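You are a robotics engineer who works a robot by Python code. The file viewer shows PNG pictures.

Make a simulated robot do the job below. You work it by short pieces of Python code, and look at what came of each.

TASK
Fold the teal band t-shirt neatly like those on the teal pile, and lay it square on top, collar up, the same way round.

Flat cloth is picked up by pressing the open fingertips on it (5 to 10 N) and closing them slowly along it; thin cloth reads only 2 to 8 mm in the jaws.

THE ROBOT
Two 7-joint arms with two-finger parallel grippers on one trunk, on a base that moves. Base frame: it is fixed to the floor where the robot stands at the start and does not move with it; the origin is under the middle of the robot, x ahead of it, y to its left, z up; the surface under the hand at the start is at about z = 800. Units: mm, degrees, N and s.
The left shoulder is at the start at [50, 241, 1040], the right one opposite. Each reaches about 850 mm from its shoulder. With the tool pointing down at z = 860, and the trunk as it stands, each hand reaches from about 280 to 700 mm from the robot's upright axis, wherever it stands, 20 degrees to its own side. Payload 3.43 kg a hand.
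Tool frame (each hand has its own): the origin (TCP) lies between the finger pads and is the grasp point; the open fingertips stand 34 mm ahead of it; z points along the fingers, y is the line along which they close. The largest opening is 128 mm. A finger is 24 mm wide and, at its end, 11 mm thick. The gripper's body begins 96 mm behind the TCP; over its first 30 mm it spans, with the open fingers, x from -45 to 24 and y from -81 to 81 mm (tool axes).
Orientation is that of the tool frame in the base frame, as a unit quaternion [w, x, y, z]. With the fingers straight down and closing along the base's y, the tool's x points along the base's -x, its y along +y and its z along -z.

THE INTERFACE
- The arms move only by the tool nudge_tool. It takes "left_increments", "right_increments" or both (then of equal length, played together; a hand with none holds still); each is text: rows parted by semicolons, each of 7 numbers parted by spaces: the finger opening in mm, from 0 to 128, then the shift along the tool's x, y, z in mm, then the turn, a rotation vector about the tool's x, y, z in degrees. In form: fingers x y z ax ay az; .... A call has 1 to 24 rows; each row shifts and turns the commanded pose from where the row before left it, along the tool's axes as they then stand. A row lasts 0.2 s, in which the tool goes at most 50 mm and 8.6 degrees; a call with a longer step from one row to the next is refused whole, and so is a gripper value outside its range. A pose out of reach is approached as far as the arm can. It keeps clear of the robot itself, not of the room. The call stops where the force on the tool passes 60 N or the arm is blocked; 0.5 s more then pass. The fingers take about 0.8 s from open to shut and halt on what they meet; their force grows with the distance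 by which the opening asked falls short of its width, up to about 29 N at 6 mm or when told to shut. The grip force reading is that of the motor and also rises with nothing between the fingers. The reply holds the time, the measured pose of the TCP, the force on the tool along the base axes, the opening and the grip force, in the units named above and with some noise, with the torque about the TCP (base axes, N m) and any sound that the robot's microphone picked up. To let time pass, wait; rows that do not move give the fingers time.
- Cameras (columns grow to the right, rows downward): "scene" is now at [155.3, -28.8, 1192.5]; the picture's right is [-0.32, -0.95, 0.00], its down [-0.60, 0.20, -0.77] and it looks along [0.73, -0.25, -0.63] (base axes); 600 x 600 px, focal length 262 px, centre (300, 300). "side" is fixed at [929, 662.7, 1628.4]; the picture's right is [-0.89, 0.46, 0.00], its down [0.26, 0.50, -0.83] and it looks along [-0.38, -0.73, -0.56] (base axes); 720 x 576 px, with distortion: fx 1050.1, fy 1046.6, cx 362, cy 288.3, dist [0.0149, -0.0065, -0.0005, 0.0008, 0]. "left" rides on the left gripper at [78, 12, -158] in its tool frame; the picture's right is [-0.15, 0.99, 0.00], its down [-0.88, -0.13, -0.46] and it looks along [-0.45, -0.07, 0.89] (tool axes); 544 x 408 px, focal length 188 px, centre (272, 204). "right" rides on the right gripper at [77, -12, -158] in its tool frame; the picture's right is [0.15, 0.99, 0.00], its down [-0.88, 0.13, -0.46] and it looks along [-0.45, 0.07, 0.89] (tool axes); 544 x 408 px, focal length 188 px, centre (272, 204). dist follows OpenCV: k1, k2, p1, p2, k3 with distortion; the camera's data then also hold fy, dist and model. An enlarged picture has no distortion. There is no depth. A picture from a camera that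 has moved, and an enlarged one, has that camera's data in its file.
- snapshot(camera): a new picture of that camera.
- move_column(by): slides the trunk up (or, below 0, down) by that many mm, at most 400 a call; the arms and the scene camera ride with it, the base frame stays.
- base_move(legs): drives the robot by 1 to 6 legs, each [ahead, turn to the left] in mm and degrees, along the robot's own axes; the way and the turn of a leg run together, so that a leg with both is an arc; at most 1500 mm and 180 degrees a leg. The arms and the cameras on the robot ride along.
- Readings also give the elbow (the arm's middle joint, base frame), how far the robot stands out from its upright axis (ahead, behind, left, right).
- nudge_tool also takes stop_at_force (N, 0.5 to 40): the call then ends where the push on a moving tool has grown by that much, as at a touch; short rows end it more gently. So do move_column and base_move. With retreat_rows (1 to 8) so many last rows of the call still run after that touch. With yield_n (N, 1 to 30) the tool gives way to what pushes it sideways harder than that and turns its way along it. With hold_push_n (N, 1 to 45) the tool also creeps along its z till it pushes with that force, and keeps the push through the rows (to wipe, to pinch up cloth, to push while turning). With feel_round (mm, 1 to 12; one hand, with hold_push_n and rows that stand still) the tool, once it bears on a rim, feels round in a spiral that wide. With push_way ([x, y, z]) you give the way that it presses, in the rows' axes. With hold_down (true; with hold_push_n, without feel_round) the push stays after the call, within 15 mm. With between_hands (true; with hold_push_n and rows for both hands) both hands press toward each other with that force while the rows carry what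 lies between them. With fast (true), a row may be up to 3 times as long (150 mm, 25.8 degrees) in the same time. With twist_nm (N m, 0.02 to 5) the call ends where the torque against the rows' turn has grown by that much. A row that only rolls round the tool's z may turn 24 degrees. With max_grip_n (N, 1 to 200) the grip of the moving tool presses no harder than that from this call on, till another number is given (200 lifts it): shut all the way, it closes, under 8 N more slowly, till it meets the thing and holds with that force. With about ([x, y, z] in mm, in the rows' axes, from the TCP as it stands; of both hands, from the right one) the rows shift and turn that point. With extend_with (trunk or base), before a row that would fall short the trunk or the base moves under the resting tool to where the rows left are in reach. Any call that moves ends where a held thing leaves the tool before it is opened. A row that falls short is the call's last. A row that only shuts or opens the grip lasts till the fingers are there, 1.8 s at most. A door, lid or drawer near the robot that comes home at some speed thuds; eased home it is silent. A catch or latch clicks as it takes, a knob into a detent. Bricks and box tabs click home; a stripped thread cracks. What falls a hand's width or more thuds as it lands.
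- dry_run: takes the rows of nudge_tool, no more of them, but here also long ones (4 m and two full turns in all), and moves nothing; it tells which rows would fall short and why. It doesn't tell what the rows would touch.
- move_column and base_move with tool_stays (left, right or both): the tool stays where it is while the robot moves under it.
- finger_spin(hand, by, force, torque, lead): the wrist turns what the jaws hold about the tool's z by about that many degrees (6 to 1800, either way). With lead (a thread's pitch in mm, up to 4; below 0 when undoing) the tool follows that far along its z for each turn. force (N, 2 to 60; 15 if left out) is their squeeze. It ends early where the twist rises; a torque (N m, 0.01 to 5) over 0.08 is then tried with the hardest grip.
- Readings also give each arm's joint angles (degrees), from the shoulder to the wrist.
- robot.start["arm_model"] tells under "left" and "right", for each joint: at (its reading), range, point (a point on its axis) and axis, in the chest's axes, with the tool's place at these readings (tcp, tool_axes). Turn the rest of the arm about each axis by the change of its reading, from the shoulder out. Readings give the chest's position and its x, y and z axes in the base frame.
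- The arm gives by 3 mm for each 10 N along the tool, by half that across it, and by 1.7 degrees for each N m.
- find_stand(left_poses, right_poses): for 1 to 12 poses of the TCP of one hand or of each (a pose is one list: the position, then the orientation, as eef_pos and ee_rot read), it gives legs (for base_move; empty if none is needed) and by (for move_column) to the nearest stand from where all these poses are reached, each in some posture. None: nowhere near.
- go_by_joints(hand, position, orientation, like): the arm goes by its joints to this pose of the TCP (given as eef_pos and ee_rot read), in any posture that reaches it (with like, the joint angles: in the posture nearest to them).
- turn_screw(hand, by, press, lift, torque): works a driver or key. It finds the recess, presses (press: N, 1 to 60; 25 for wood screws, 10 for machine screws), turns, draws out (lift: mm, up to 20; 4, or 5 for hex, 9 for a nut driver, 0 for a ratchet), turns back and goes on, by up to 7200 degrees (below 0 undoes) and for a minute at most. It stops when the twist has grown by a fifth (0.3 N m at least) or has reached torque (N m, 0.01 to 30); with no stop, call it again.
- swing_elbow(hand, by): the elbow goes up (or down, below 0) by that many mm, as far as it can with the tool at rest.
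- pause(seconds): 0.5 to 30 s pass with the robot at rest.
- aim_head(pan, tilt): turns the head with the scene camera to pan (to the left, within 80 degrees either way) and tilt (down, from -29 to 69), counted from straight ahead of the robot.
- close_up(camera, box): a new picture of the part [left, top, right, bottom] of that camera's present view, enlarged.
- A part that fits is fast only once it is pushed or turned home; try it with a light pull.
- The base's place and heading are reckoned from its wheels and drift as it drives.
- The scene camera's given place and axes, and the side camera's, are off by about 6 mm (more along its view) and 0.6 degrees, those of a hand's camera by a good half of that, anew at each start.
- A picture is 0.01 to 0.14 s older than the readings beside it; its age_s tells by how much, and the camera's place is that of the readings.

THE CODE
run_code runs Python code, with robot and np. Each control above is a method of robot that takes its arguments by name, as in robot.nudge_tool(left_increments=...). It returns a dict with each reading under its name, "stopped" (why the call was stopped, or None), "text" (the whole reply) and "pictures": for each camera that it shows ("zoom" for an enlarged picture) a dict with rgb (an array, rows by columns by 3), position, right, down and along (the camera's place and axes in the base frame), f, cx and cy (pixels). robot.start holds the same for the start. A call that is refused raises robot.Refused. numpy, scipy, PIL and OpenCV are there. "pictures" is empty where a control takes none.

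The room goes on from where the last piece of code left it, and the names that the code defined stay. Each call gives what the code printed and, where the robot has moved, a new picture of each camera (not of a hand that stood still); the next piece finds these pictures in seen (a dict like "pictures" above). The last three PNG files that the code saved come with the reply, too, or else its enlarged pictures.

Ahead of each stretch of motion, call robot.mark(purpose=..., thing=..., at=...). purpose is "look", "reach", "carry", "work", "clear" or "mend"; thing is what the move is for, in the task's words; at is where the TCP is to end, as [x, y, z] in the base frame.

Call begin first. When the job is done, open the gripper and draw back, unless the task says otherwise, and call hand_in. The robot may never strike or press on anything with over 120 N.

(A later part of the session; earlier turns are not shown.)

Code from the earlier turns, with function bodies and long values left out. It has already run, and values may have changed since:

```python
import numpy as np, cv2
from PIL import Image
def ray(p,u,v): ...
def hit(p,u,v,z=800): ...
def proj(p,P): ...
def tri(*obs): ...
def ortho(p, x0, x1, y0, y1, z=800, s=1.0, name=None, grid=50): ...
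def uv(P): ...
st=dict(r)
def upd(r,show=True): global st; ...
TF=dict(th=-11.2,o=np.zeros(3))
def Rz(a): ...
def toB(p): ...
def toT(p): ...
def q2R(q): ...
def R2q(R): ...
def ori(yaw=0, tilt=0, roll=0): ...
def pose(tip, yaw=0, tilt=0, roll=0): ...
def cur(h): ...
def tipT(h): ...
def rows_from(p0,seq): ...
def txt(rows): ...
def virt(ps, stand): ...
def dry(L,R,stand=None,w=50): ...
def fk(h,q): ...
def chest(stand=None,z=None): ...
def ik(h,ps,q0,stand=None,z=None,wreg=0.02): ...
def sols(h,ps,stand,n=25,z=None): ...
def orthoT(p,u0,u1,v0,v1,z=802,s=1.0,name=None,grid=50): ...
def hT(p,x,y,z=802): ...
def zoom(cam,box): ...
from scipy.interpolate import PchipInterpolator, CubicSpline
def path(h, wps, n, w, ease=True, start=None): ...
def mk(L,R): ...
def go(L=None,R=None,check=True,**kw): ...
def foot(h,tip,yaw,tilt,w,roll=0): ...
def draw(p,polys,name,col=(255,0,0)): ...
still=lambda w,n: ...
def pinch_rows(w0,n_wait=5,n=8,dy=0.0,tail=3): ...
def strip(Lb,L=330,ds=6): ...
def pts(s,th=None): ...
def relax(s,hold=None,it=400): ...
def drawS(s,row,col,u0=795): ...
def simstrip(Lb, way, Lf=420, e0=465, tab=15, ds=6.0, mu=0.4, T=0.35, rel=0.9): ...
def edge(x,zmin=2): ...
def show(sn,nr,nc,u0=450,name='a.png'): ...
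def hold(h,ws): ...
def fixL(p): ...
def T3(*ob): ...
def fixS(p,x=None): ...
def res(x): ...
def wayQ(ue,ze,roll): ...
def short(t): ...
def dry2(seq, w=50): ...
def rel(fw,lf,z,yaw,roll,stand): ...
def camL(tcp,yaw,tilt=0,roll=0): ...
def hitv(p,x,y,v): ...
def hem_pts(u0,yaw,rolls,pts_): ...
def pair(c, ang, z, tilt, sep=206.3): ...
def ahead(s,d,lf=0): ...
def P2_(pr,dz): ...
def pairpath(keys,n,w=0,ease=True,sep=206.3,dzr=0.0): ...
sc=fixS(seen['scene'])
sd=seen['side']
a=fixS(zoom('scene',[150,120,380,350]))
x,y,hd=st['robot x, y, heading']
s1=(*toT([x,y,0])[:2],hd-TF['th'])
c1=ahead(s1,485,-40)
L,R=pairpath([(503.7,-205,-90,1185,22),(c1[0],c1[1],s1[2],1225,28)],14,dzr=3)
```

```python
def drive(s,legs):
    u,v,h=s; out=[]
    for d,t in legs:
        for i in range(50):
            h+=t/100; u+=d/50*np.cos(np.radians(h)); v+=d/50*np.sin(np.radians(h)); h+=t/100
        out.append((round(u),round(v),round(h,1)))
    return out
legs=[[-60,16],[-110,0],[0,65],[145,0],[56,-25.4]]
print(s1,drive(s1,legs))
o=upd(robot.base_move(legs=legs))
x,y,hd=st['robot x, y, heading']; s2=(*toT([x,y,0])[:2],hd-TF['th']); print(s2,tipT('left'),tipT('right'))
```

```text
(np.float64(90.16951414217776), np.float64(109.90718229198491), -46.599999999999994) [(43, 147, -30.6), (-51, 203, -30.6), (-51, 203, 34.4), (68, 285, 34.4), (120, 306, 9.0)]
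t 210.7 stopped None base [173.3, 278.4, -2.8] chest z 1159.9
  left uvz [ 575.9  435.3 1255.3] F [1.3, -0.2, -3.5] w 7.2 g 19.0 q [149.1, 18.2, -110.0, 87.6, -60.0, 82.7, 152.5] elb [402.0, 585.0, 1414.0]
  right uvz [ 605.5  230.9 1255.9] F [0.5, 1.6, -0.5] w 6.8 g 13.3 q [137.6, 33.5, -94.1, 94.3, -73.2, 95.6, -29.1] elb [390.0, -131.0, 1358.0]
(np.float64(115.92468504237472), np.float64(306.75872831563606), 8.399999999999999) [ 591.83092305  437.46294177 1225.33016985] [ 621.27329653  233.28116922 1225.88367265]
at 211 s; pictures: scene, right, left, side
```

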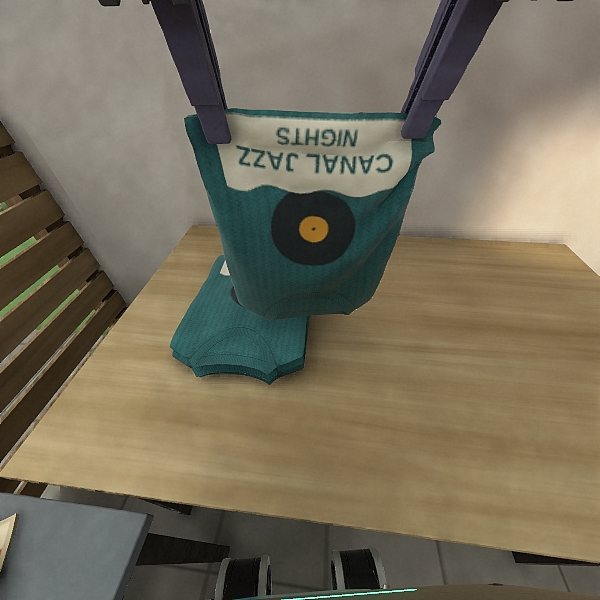

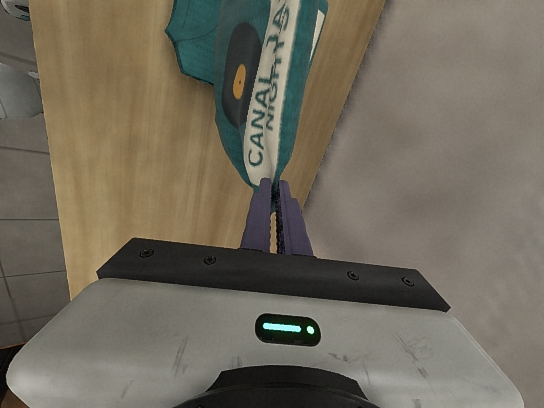

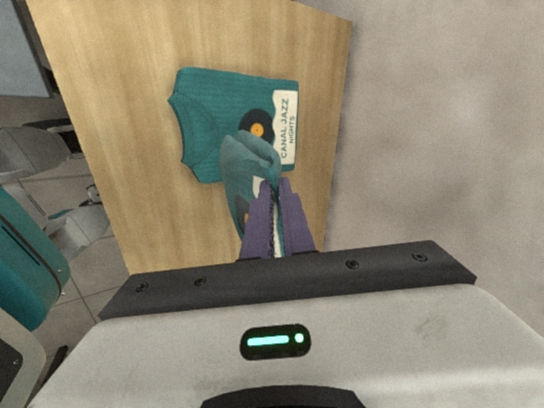

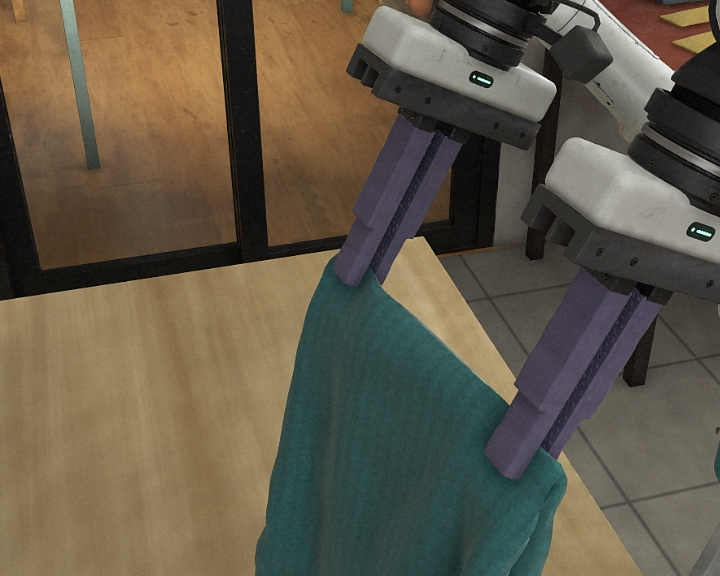

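```python
P7=dict(seen)
zl=fixL(zoom('left',[150,55,330,190])); zs_=fixS(zoom('scene',[160,240,320,400]))
Image.fromarray(zl['rgb']).save('a.png');Image.fromarray(zs_['rgb']).save('b.png')
i1=orthoT(zl,480,920,300,680,z=856,s=1.6,grid=20,name='c.png')
```

```text
at 214 s; pictures: a.png, b.png, c.png
```

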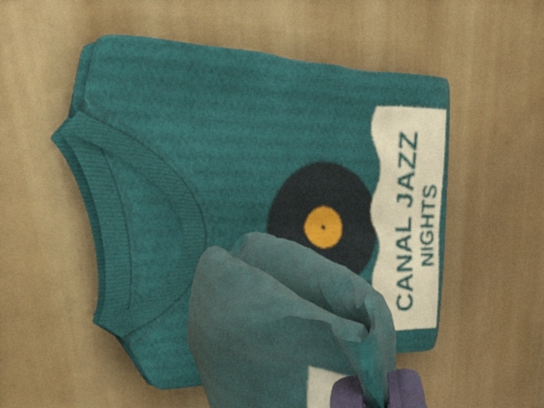

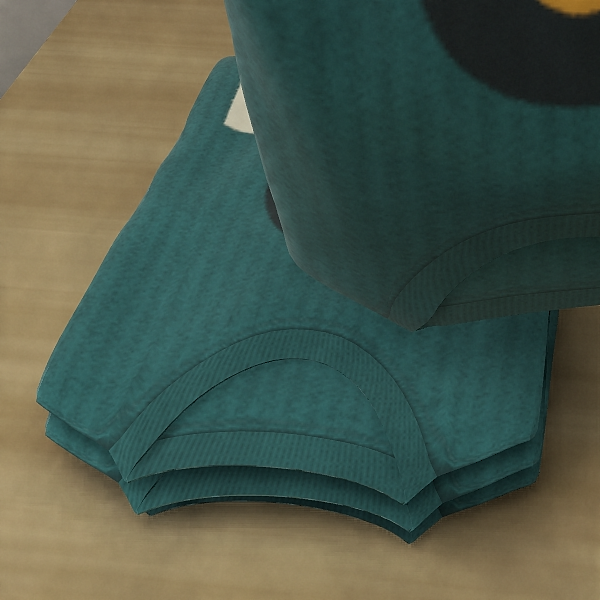

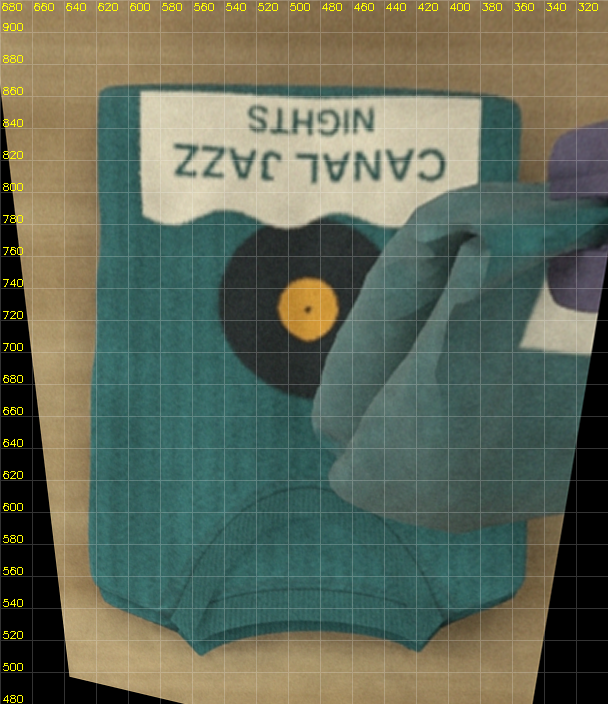

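```python
k0=[(606.5,335.4,8.4,1225,28),(560,420,4,1222,23),(498,489,0,1204,18)]
k1=[(498,489,0,1204,18),(506,489,0,1180,18),(545,489,0,1140,20),(590,489,0,1098,22)]
k2=[(590,489,0,1098,22),(680,489,0,1012,26),(765,489,0,935,31),(812,489,0,897,34),(828,489,0,886,35)]
L0,R0=pairpath(k0,12,dzr=3); L1,R1=pairpath(k1,8,dzr=3); L2,R2=pairpath(k2,14,dzr=3)
print(short(robot.dry_run(**mk(L0+L1[1::2]+L2[1::2],R0+R1[1::2]+R2[1::2]))['text']) if False else short(robot.dry_run(left_increments=txt(rows_from(cur('left'),L0+L1[1::2]+L2[1::2])),right_increments=txt(rows_from(cur('right'),R0+R1[1::2]+R2[1::2])))['text']))
o=go(L0,R0); print(tipT('left'),tipT('right'))
```

```text
ok
t 216.8 stopped None base [173.4, 278.5, -2.8] chest z 1160.0
  left uvz [ 487.8  592.5 1236.3] F [1.3, -0.8, -2.6] w 7.2 g 18.7 q [153.4, 48.2, -112.0, 102.6, -57.2, 94.8, 132.9] elb [354.0, 727.1, 1354.0]
  right uvz [ 486.2  386.4 1239. ] F [1.8, -1.2, -0.4] w 6.8 g 13.1 q [140.5, 5.3, -90.2, 82.9, -58.5, 99.2, -2.7] elb [412.0, 14.0, 1399.0]
[ 498.44224057  592.49596086 1204.00850376] [ 496.71862219  386.28456839 1206.66554043]
at 217 s; pictures: scene, right, left, side
```

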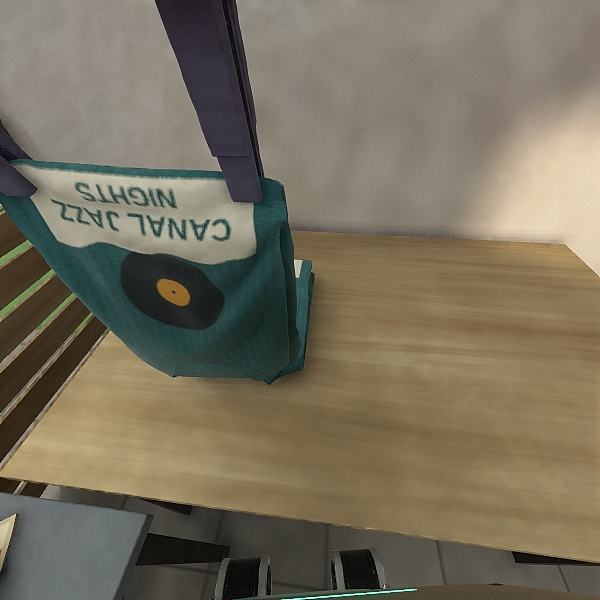

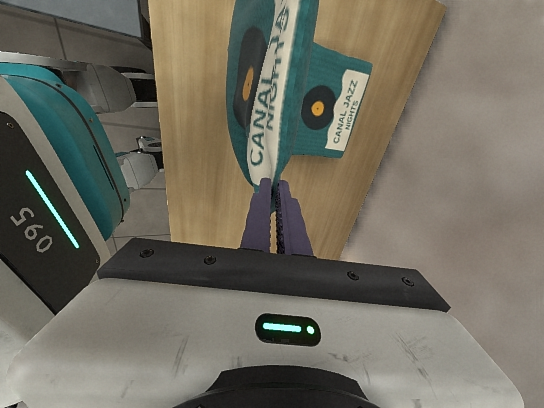

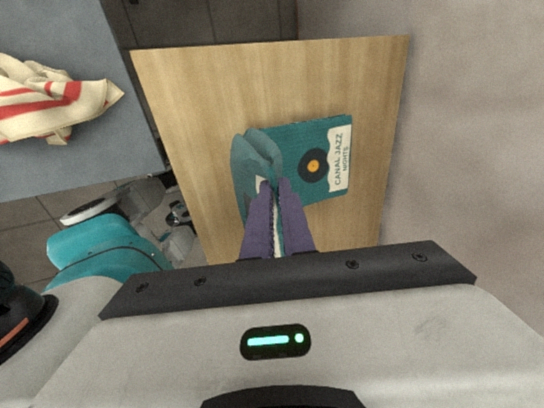

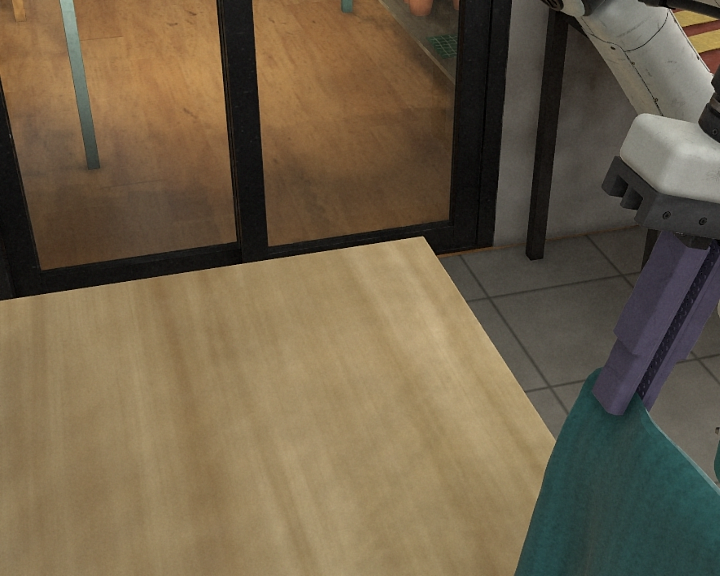

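```python
zs_=fixS(zoom('scene',[150,270,330,450])); Image.fromarray(zs_['rgb']).save('a.png')
zl=fixL(zoom('left',[205,100,345,205])); Image.fromarray(zl['rgb']).save('b.png')
sc=fixS(robot.snapshot(camera='scene')['pictures']['scene'])
print([hT(sc,x,y,879) for x,y in ((175,377),(269,382))])
```

```text
[array([483.3, 564. , 879. ]), array([488.4, 399.1, 879. ])]
at 219 s; pictures: a.png, b.png
```

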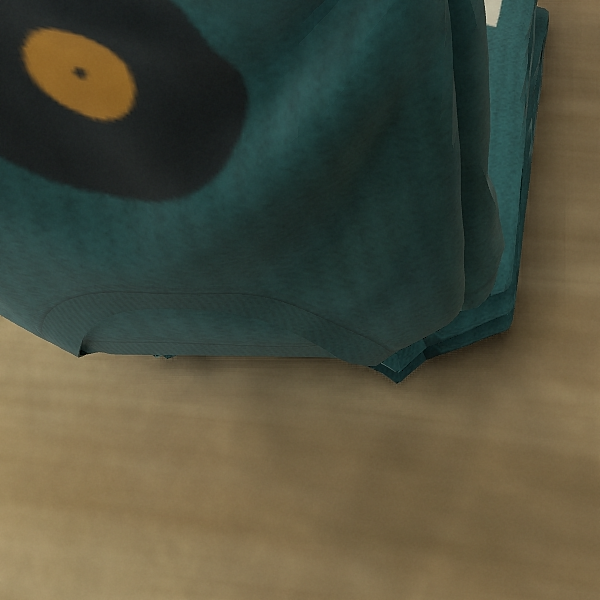

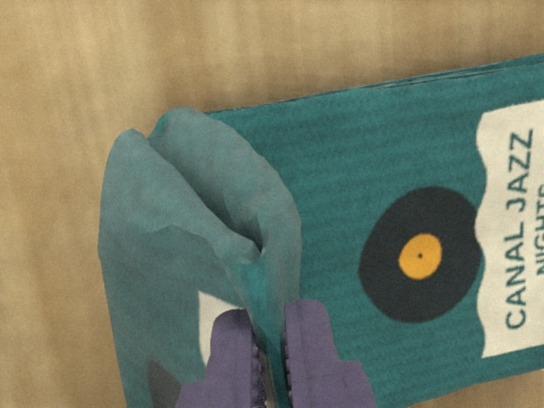

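```python
k1=[(498,489,0,1204,18),(514,489,0,1182,18),(552,489,0,1140,20),(596,489,0,1098,22),(640,489,0,1055,24)]
L1,R1=pairpath(k1,12,dzr=3)
o=go(L1,R1); print(tipT('left'),tipT('right'))
zs_=fixS(zoom('scene',[150,240,330,420])); Image.fromarray(zs_['rgb']).save('a.png')
zl=fixL(zoom('left',[130,70,330,220])); Image.fromarray(zl['rgb']).save('b.png')
```

```text
t 222.6 stopped None base [173.4, 278.4, -2.8] chest z 1160.1
  left uvz [ 625.   592.5 1085.6] F [1.6, 0.4, -3.5] w 7.2 g 18.7 q [132.1, 42.1, -120.6, 100.0, -76.7, 68.0, 133.6] elb [433.0, 700.0, 1315.0]
  right uvz [ 625.2  385.8 1088.8] F [0.0, 0.2, 1.3] w 6.8 g 13.3 q [124.0, 7.2, -105.6, 86.1, -79.2, 79.8, -5.9] elb [474.0, 0.0, 1329.0]
[ 638.68475613  592.5277579  1054.4657208 ] [ 638.87762761  385.89175297 1057.68363838]
at 223 s; pictures: scene, right, left, side, a.png, b.png
```

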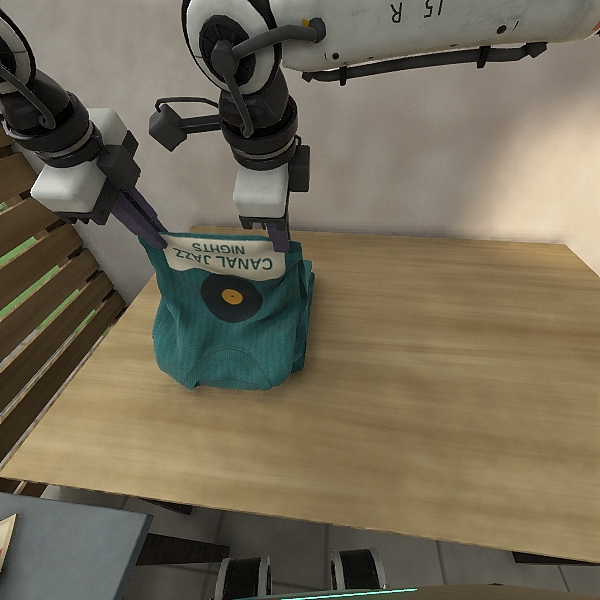

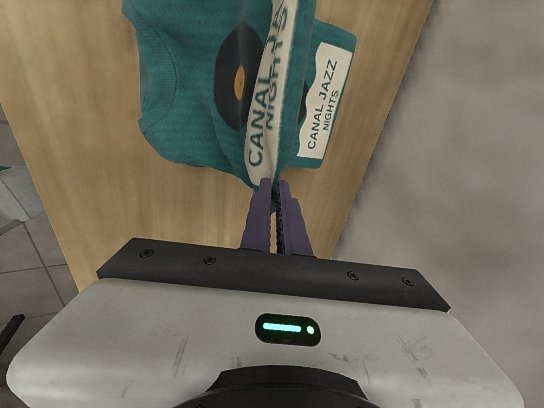

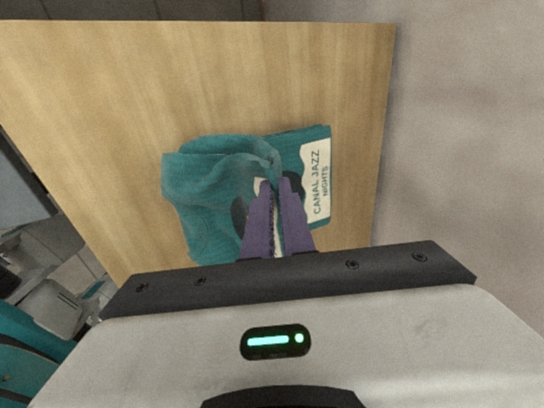

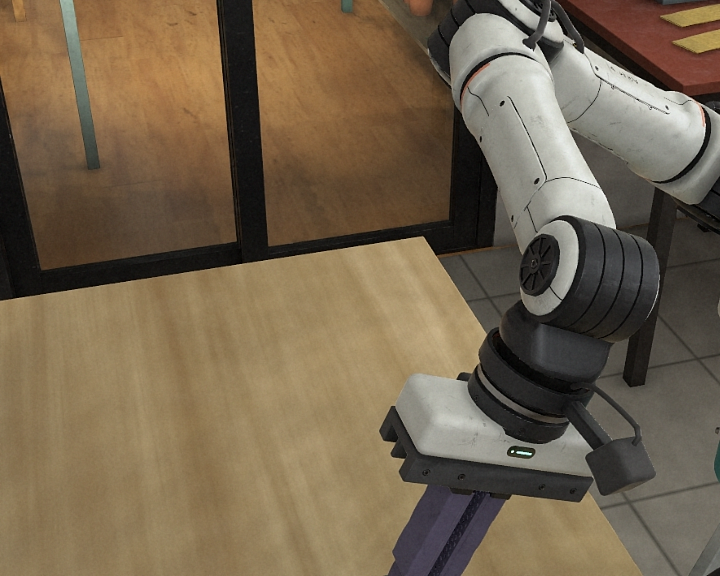

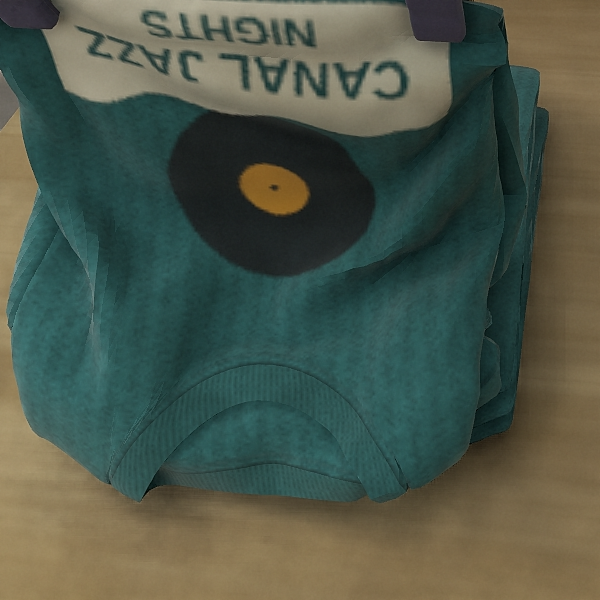

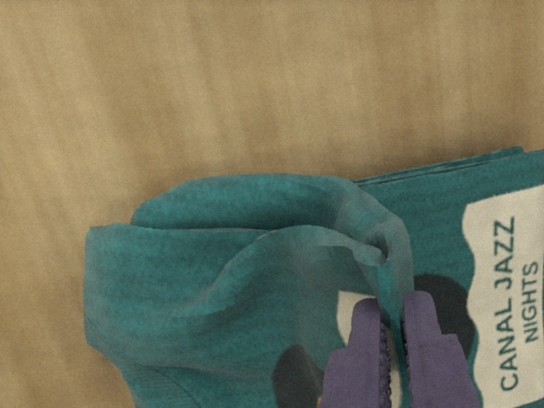

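```python
sc=fixS(seen['scene']); rc=seen['right']; lc=fixL(seen['left'])
print('neck R',T3((zs_,395,500),(rc,140,125)),'neck L',T3((zs_,140,502),(rc,122,10)))
print('L shoulder',hT(zl,90,228,865),'hem L',hT(zl,135,215,862),hT(zl,230,175,862),'pile L',hT(zl,400,175,856))
print('R edge',[hT(rc,x,y,866)[:2].tolist() for x,y in ((165,158),(190,165),(215,168))],'pile R',hT(rc,300,167,856))
```

```text
neck R (array([492.6, 405.7, 838.4]), array([1., 1.])) neck L (array([488.4, 552.7, 819.2]), array([1.5, 1.5]))
L shoulder [521.8 632.6 865. ] hem L [548.5 634.5 862. ] [612. 647. 862.] pile L [734.7 624.5 856. ]
R edge [[525.0, 360.9], [563.8, 349.6], [608.0, 344.8]] pile R [808.5 348.  856. ]
at 223 s; pictures: none, as the robot has not moved
```

```python
k2=[(639,489,0,1055,24),(715,488,0,1005,28),(778,488,0,945,32),(812,488,0,905,34),(826,488,0,889,35)]
L2,R2=pairpath(k2,15,dzr=3)
o=go(L2,R2); print(tipT('left'),tipT('right'))
zs_=fixS(zoom('scene',[155,230,335,410])); Image.fromarray(zs_['rgb']).save('a.png')
lc=fixL(robot.snapshot(camera='left')['pictures']['left']); rc=robot.snapshot(camera='right')['pictures']['right']
i1=orthoT(zs_,470,920,300,680,z=870,s=1.3,grid=50); i2=orthoT(lc,470,920,300,680,z=870,s=1.3,grid=50); i3=orthoT(rc,470,920,300,680,z=870,s=1.3,grid=50)
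Image.fromarray(np.hstack([i1,i2,i3])).save('b.png')
```

```text
t 226.4 stopped None base [173.4, 278.4, -2.8] chest z 1160.6
  left uvz [806.6 590.7 916.4] F [0.9, 0.2, -3.1] w 7.2 g 19.1 q [100.7, 22.5, -122.6, 62.9, -89.4, 39.7, 128.5] elb [533.0, 603.0, 1204.0]
  right uvz [805.  384.9 920.7] F [-0.7, 0.6, 2.5] w 6.8 g 13.1 q [98.8, -2.2, -119.3, 54.3, -100.0, 57.3, -15.6] elb [523.0, 47.0, 1198.0]
[826.19949642 590.65756778 888.60144318] [824.53478161 384.99932279 892.89131092]
at 227 s; pictures: scene, right, left, side, a.png, b.png
```

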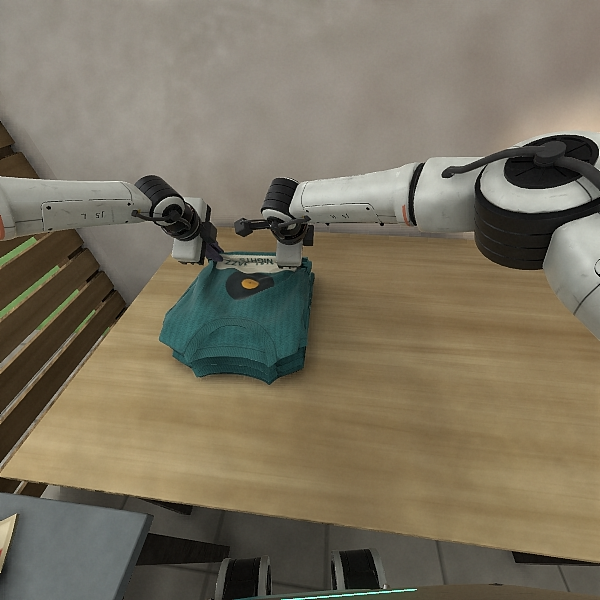

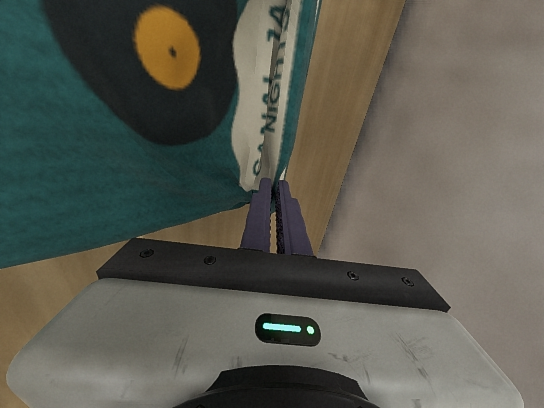

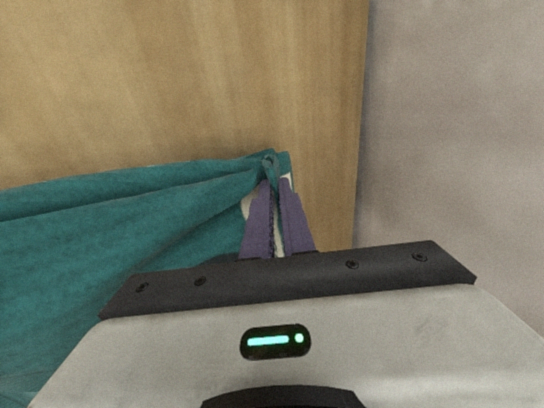

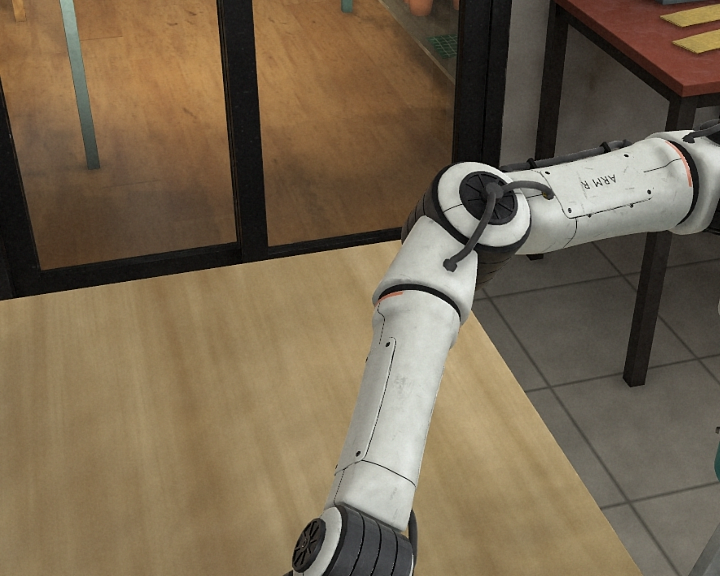

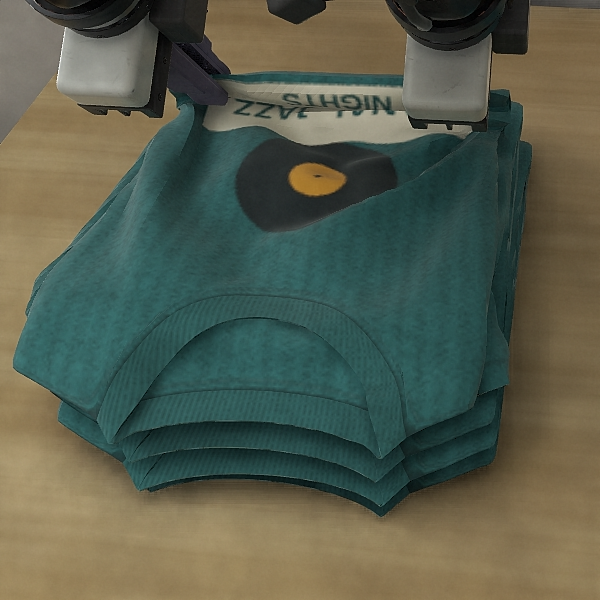

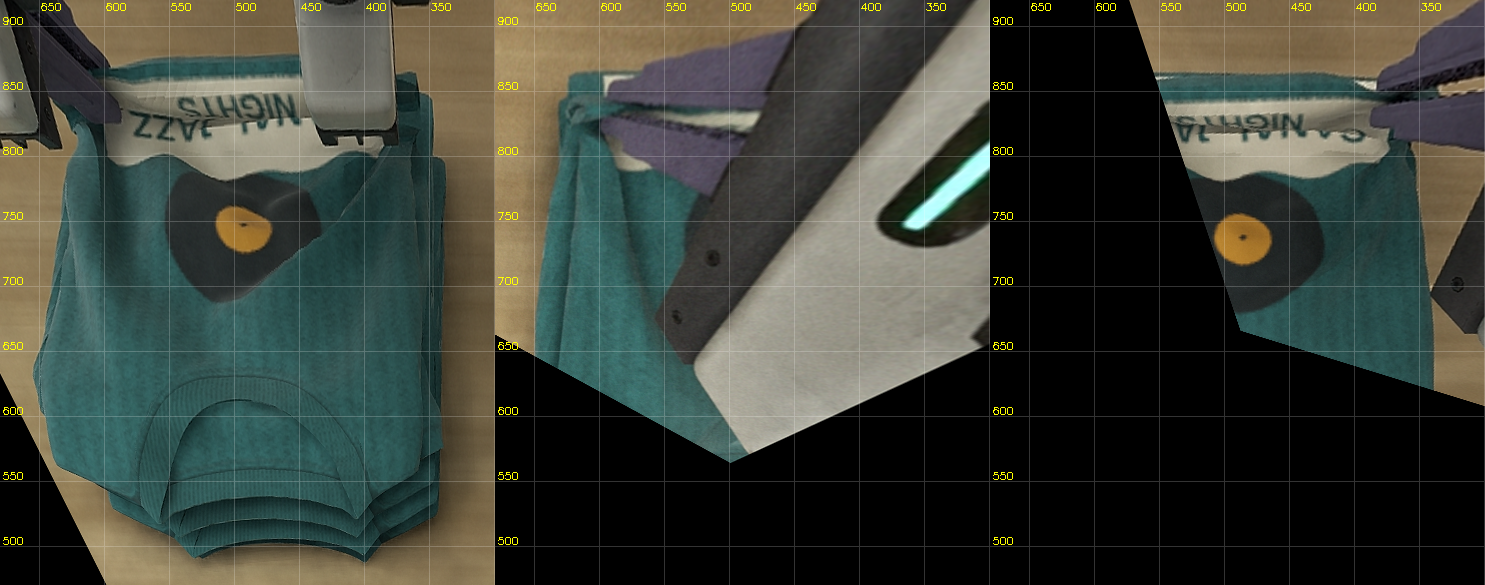

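```python
P8=dict(seen); sc=fixS(seen['scene'])
print('label',T3((zs_,317,175),(rc,172,52)))
print('neck tips',[hT(zs_,x,y,z).tolist() for x,y in ((110,446),(381,459)) for z in (860,870)])
print('pile top neck tips',[hT(zs_,x,y,846).tolist() for x,y in ((135,462),(379,483))])
print('L cam edges',[hT(lc,x,y,z)[:2].tolist() for z in (862,) for x,y in ((2,191),(100,174),(200,161),(260,157))])
print('L cam top half',[hT(lc,x,y,z)[:2].tolist() for z in (880,) for x,y in ((2,220),(100,199),(200,180))])
print('R cam edges',[hT(rc,x,y,z)[:2].tolist() for z in (870,) for x,y in ((2,267),(100,246),(200,218))])
print('scene L',[hT(zs_,x,y,z)[:2].tolist() for z in (865,875) for x,y in ((13,367),(25,310),(80,225))])
print('scene R',[hT(zs_,x,y,z)[:2].tolist() for z in (865,875) for x,y in ((475,405),(508,383),(498,290),(512,215))])
```

```text
label (array([734.4, 486. , 882.8]), array([2.2, 2.2]))
neck tips [[521.2, 562.4, 860.0], [515.7, 556.9, 870.0], [526.4, 407.2, 860.0], [520.8, 405.2, 870.0]]
pile top neck tips [[520.1, 551.6, 846.0], [519.2, 408.4, 846.0]]
L cam edges [[643.5, 648.1], [691.6, 644.6], [764.4, 635.4], [829.0, 623.0]]
L cam top half [[642.8, 634.6], [687.4, 630.7], [755.5, 622.8]]
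R cam edges [[621.4, 339.9], [671.6, 340.1], [752.7, 348.7]]
scene L [[566.0, 640.1], [609.8, 653.5], [687.9, 650.5], [559.4, 632.7], [602.1, 645.8], [678.4, 642.8]]
scene R [[563.1, 357.9], [580.0, 340.0], [652.1, 351.8], [722.8, 347.7], [556.5, 357.1], [573.0, 339.5], [643.4, 351.1], [712.5, 347.1]]
at 227 s; pictures: none, as the robot has not moved
```

```python
from PIL import Image
ps={c:robot.snapshot(camera=c)['pictures'][c] for c in ['scene','left','right']}
for c in ps:
    im=Image.fromarray(ps[c]['rgb']); im=im.resize((im.width*2,im.height*2),Image.LANCZOS); im.save(f'/tmp/n_{c}.png')
print(tipT('left'),tipT('right'))
```

```text
[826.19949642 590.65756778 888.60144318] [824.53478161 384.99932279 892.89131092]
at 227 s; pictures: n_scene.png, n_left.png, n_right.png
```

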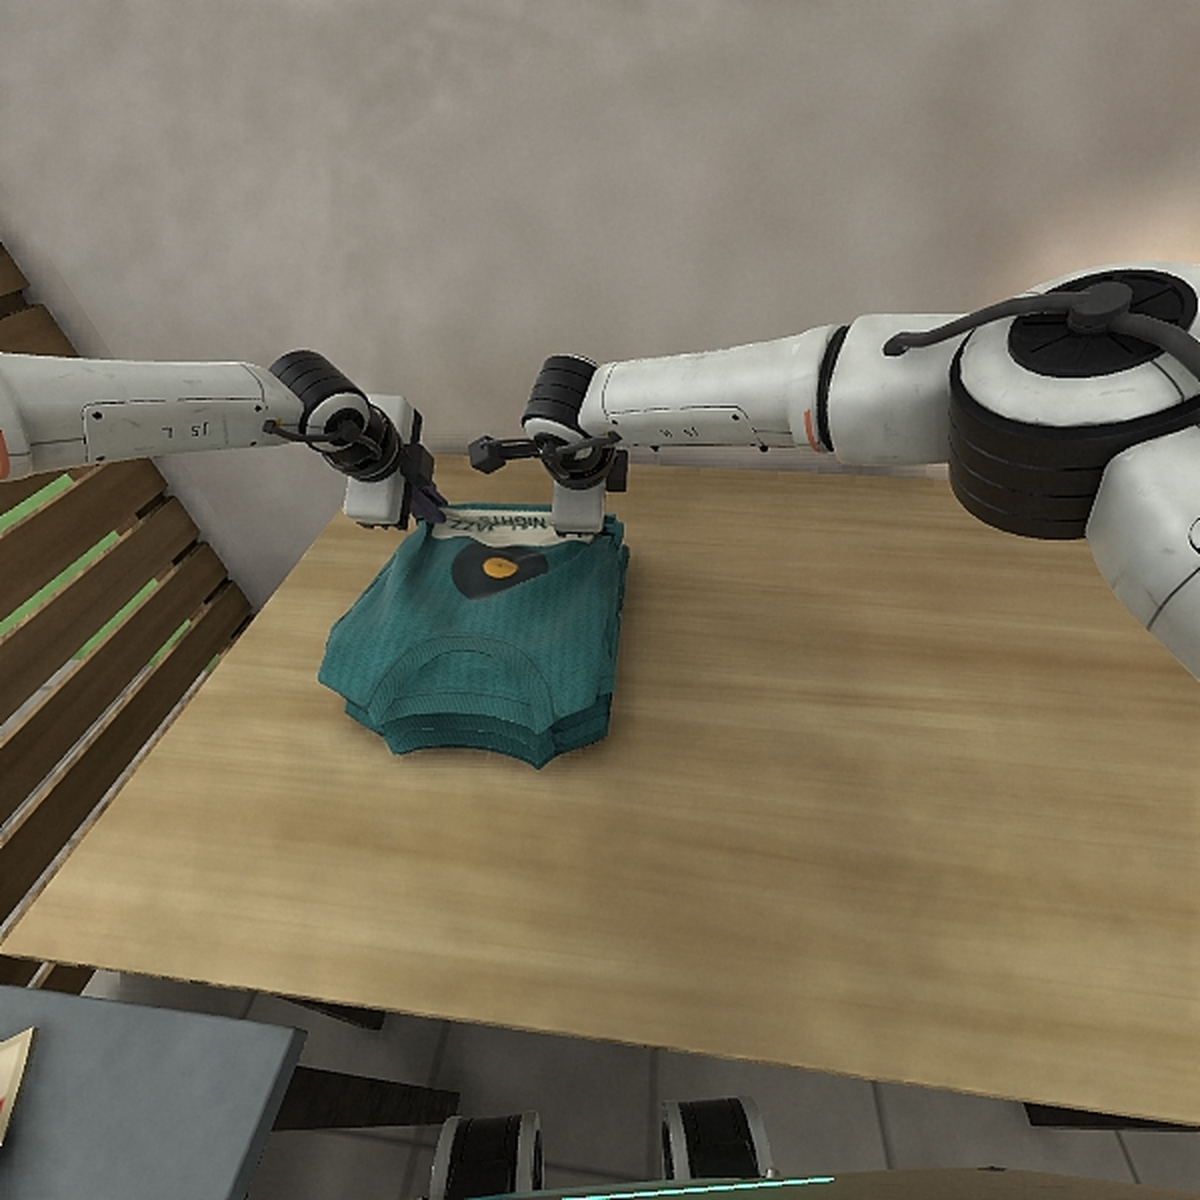

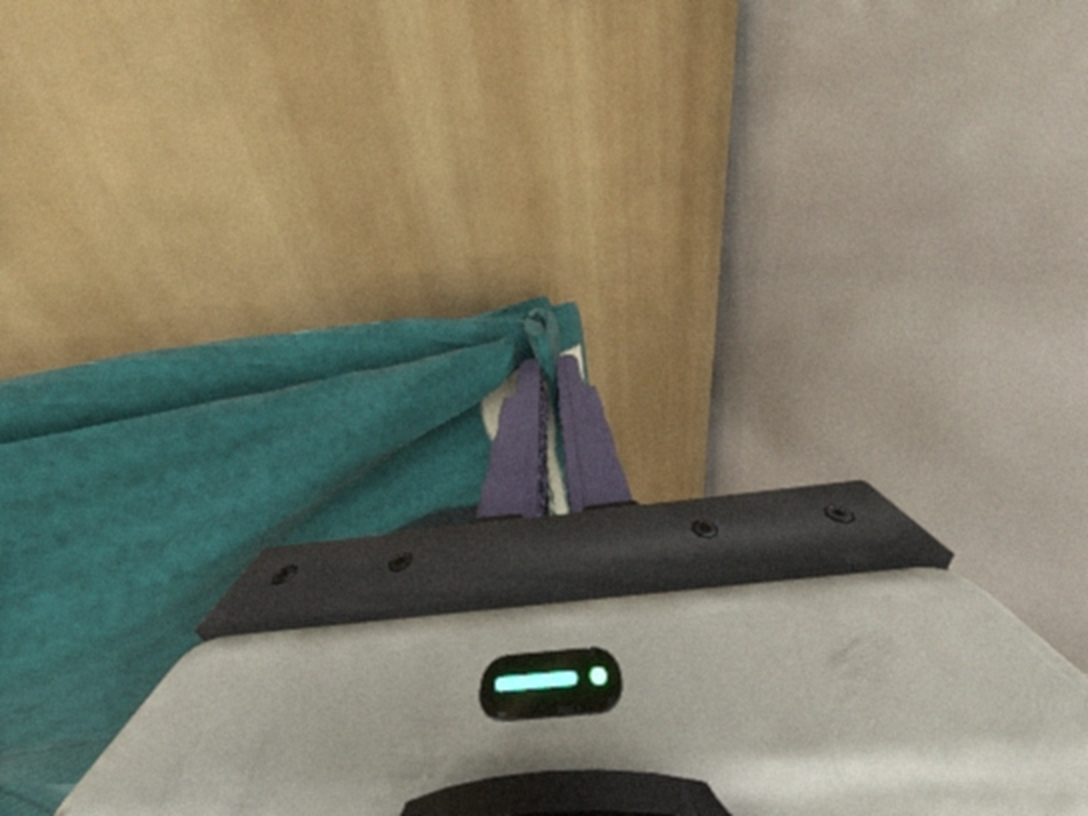

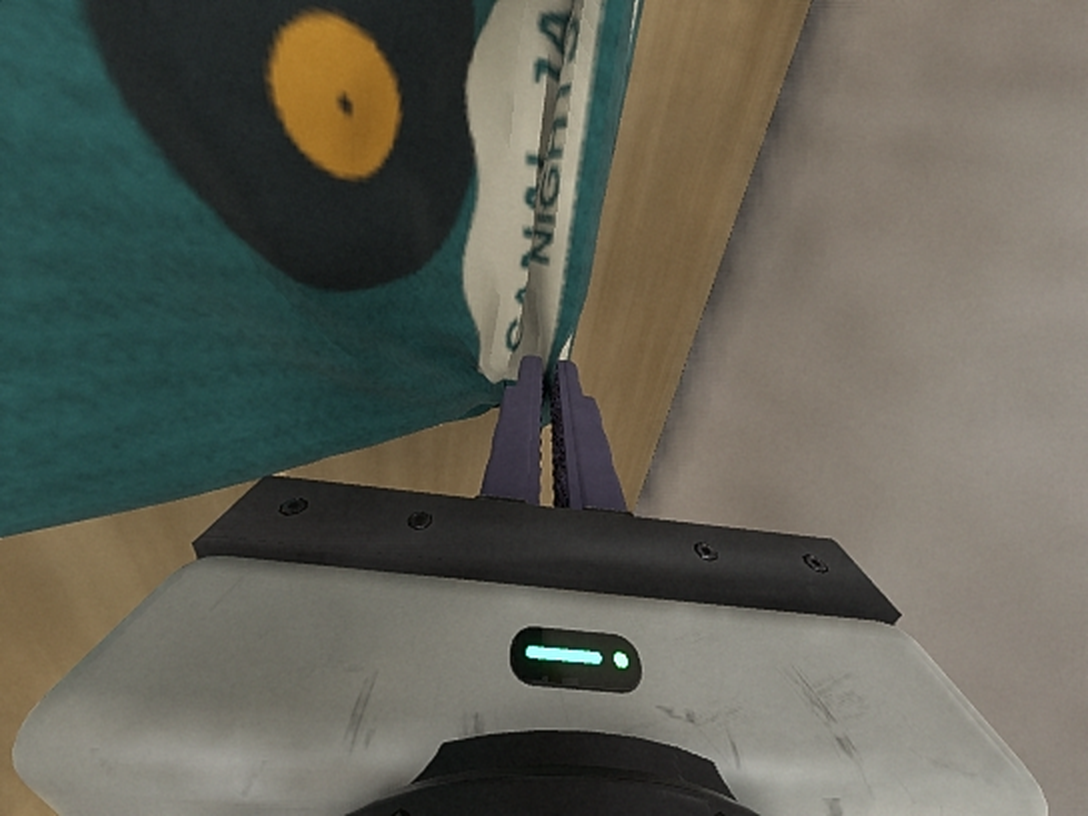

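```python
z1=zoom('scene',[140,220,340,400]); z2=zoom('left',[200,110,340,270]); z3=zoom('right',[190,100,340,260])
Image.fromarray(z1['rgb']).save('/tmp/z1.png');Image.fromarray(z2['rgb']).save('/tmp/z2.png');Image.fromarray(z3['rgb']).save('/tmp/z3.png')
print(z1['rgb'].shape)
print(st['text'] if 'text' in st else st.keys())
```

```text
(600, 600, 3)
time_s: 226.4
left_eef_pos: [906.0, 422.8, 916.4]
left_ee_rot: [0.234, 0.737, 0.605, 0.191]
left_wrist_force: [0.9, 0.2, -3.1]
left_torque: [-0.24, 0.23, -0.26]
left_width: 7.2
left_grip_force: 19.1
left_joint angles: [100.7, 22.5, -122.6, 62.9, -89.4, 39.7, 128.5]
left_elbow: [533.0, 603.0, 1204.0]
right_eef_pos: [864.4, 221.2, 920.7]
right_ee_rot: [0.232, 0.737, 0.605, 0.193]
right_wrist_force: [-0.7, 0.6, 2.5]
right_torque: [0.17, 0.33, -0.01]
right_width: 6.8
right_grip_force: 13.1
right_joint angles: [98.8, -2.2, -119.3, 54.3, -100.0, 57.3, -15.6]
right_elbow: [523.0, 47.0, 1198.0]
left joints allow a turn about the tool's z of: [300.0, -40.0]
right joints allow a turn about the tool's z of: [190.0, -150.0]
trunk travel left (down, up): [-331.0, 70.0]
robot x, y, heading: [173.4, 278.4, -2.8]
stands out: [760.0, 280.0, 420.0, 300.0]
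chest position: [176.5, 275.5, 1160.6]
chest axes: [[0.9989, -0.0478, 0.0003], [0.0478, 0.9989, -0.0001], [-0.0003, 0.0001, 1.0]]
head pan, tilt: [-3.0, 45.1]
at 227 s; pictures: z1.png, z2.png, z3.png
```

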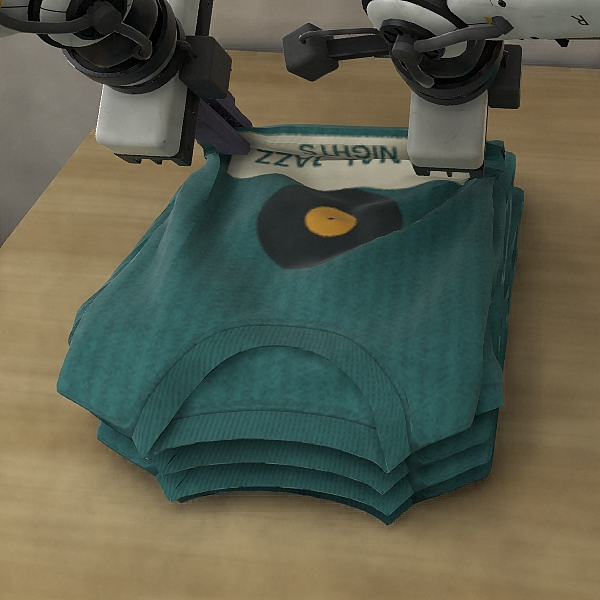

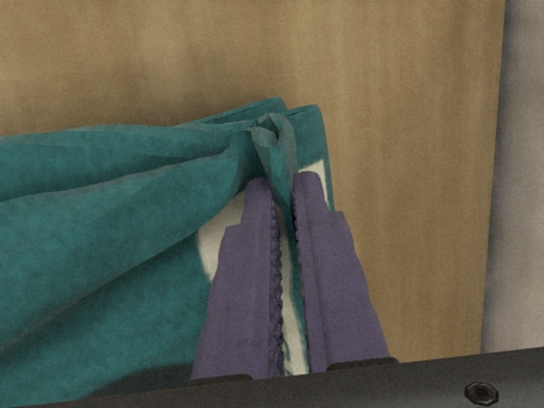

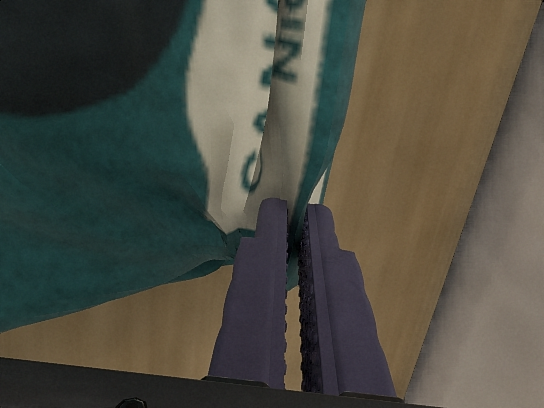

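```python
robot.mark(purpose='work',thing='teal band t-shirt',at=list(pose((876,591,891),270,0,37)[0].round()))
keys=[(826,488,0,889,35),(833,488,0,892,35),(850,488,0,892,36),(876,488,0,891,37)]
L,R=pairpath(keys,10,w=28,dzr=0)
# the first row only begins the opening
L0,R0=pairpath([(826,488,0,889,35),(827,488,0,890.5,35)],2,w=20,dzr=2)
L,R=pairpath([(827,488,0,890.5,35)]+keys[1:],10,w=28,dzr=0)
r=go(L0+L,R0+R)
print(tipT('left'),tipT('right'))
z1=zoom('scene',[140,200,340,400]); Image.fromarray(z1['rgb']).save('/tmp/z1.png')
z2=zoom('left',[120,90,360,270]); z3=zoom('right',[120,30,360,270])
Image.fromarray(z2['rgb']).save('/tmp/z2.png');Image.fromarray(z3['rgb']).save('/tmp/z3.png')
```

```text
t 230.1 stopped None base [173.4, 278.5, -2.8] chest z 1160.6
  left uvz [855.4 591.4 918.8] F [2.7, -0.7, -4.8] w 28.4 g 0.1 q [93.9, 14.3, -116.5, 42.1, -82.4, 41.2, 113.7] elb [545.0, 558.1, 1172.0]
  right uvz [856.  384.3 917.3] F [-1.9, -0.1, 1.0] w 27.8 g 0.0 q [91.6, -9.7, -117.0, 30.3, -97.0, 54.7, -31.3] elb [521.0, 87.0, 1160.0]
[875.82292153 591.3513768  891.60361862] [876.36684546 384.21208997 890.10361862]
at 231 s; pictures: scene, right, left, side, z1.png, z2.png, z3.png
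```

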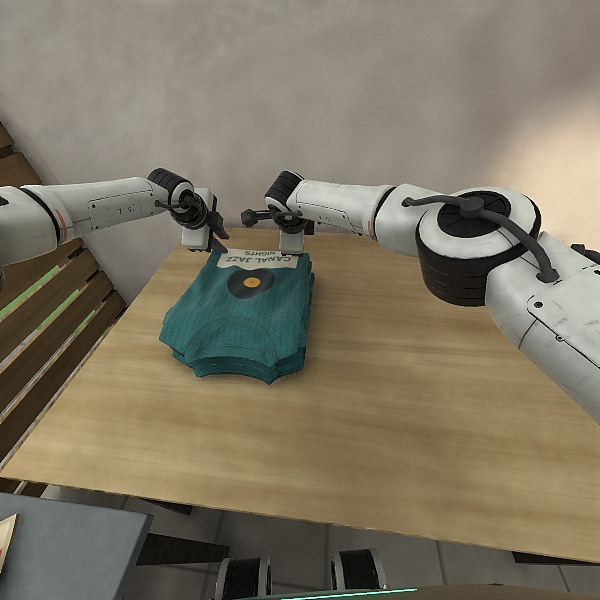

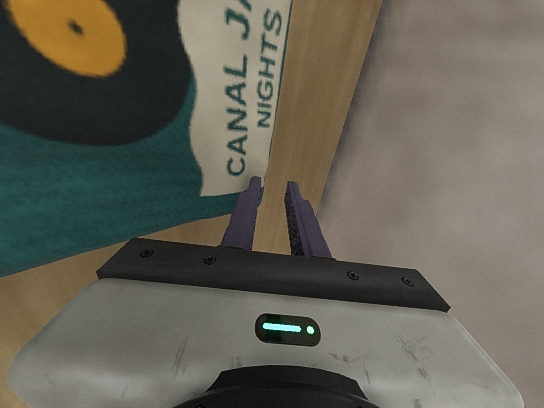

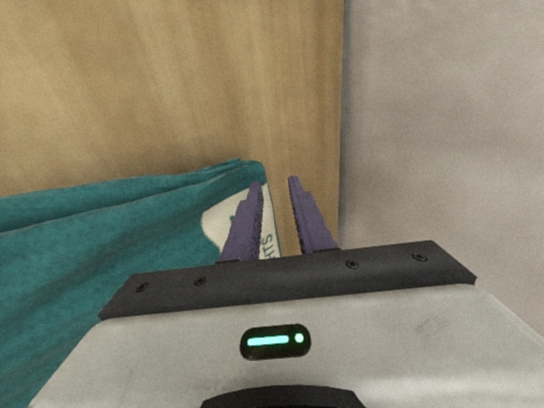

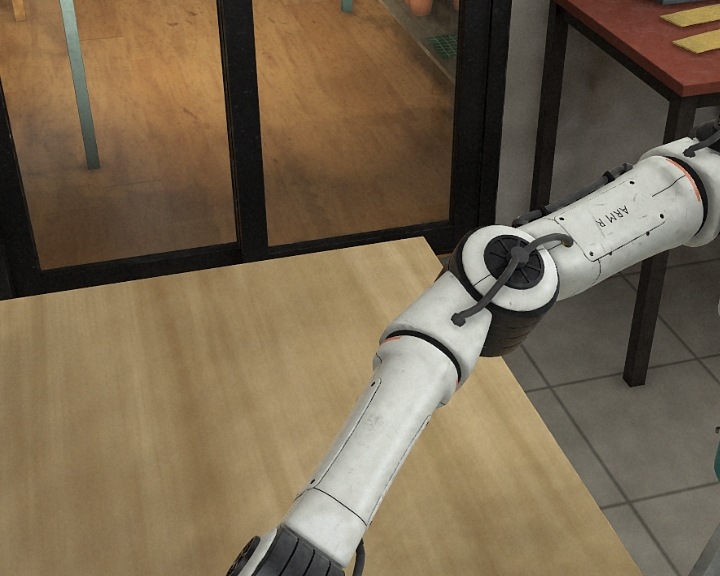

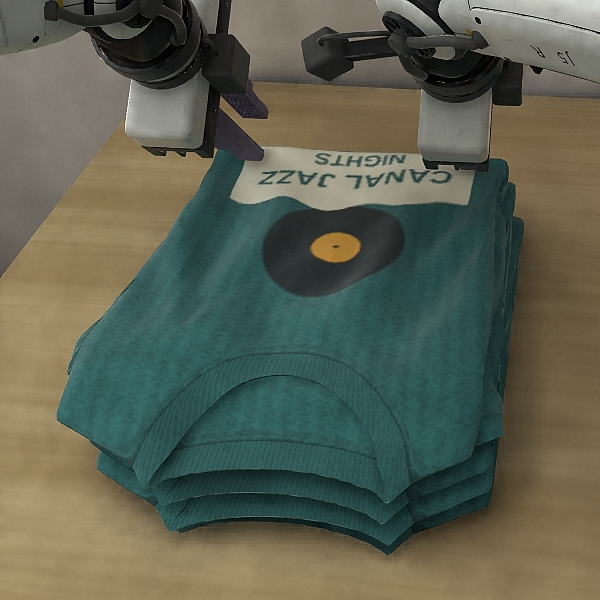

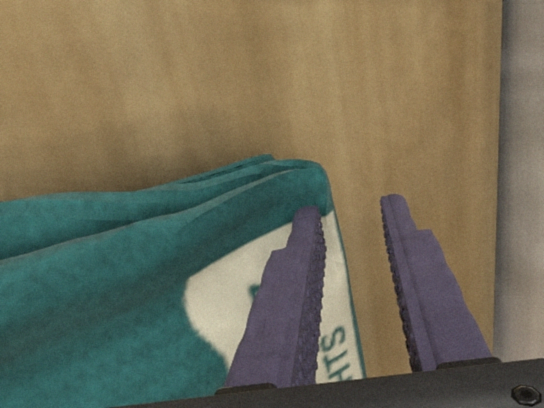

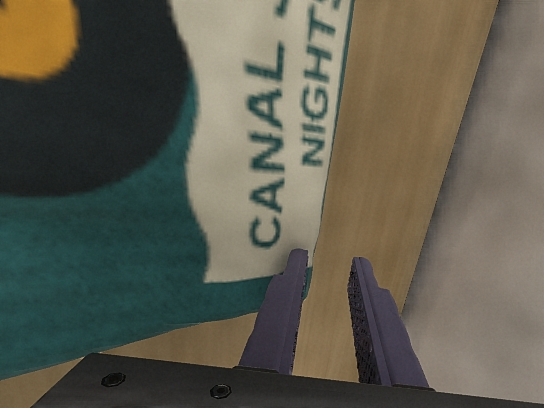

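```python
robot.mark(purpose='clear',thing='teal band t-shirt',at=list(pose((690,650,1000),270,0,10)[0].round()))
L=path('left',[((872,593,925),270,0,35),((800,620,985),270,0,24),((690,650,1000),270,0,10)],12,(28,60))
R=path('right',[((872,382,925),-90,0,35),((800,340,985),-90,0,24),((690,270,1000),-90,0,10)],12,(28,60))
r=go(L,R)
print(tipT('left'),tipT('right'))
z1=zoom('scene',[140,210,340,410]); Image.fromarray(z1['rgb']).save('/tmp/z1.png')
```

```text
t 235.1 stopped None base [173.4, 278.4, -2.8] chest z 1159.8
  left uvz [ 683.9  649.2 1032.9] F [-0.3, -0.9, -3.2] w 60.2 g 0.1 q [115.5, 33.0, -116.2, 67.8, -69.8, 78.5, 111.3] elb [493.0, 656.0, 1268.0]
  right uvz [ 683.3  270.5 1033.6] F [1.4, -0.4, -0.6] w 60.0 g 0.0 q [114.7, 22.6, -107.9, 81.2, -75.8, 81.5, -26.4] elb [479.0, -81.9, 1277.0]
[689.84226151 649.25449493 999.41852644] [ 689.52759128  270.50928633 1000.17916472]
at 235 s; pictures: scene, right, left, side, z1.png
```

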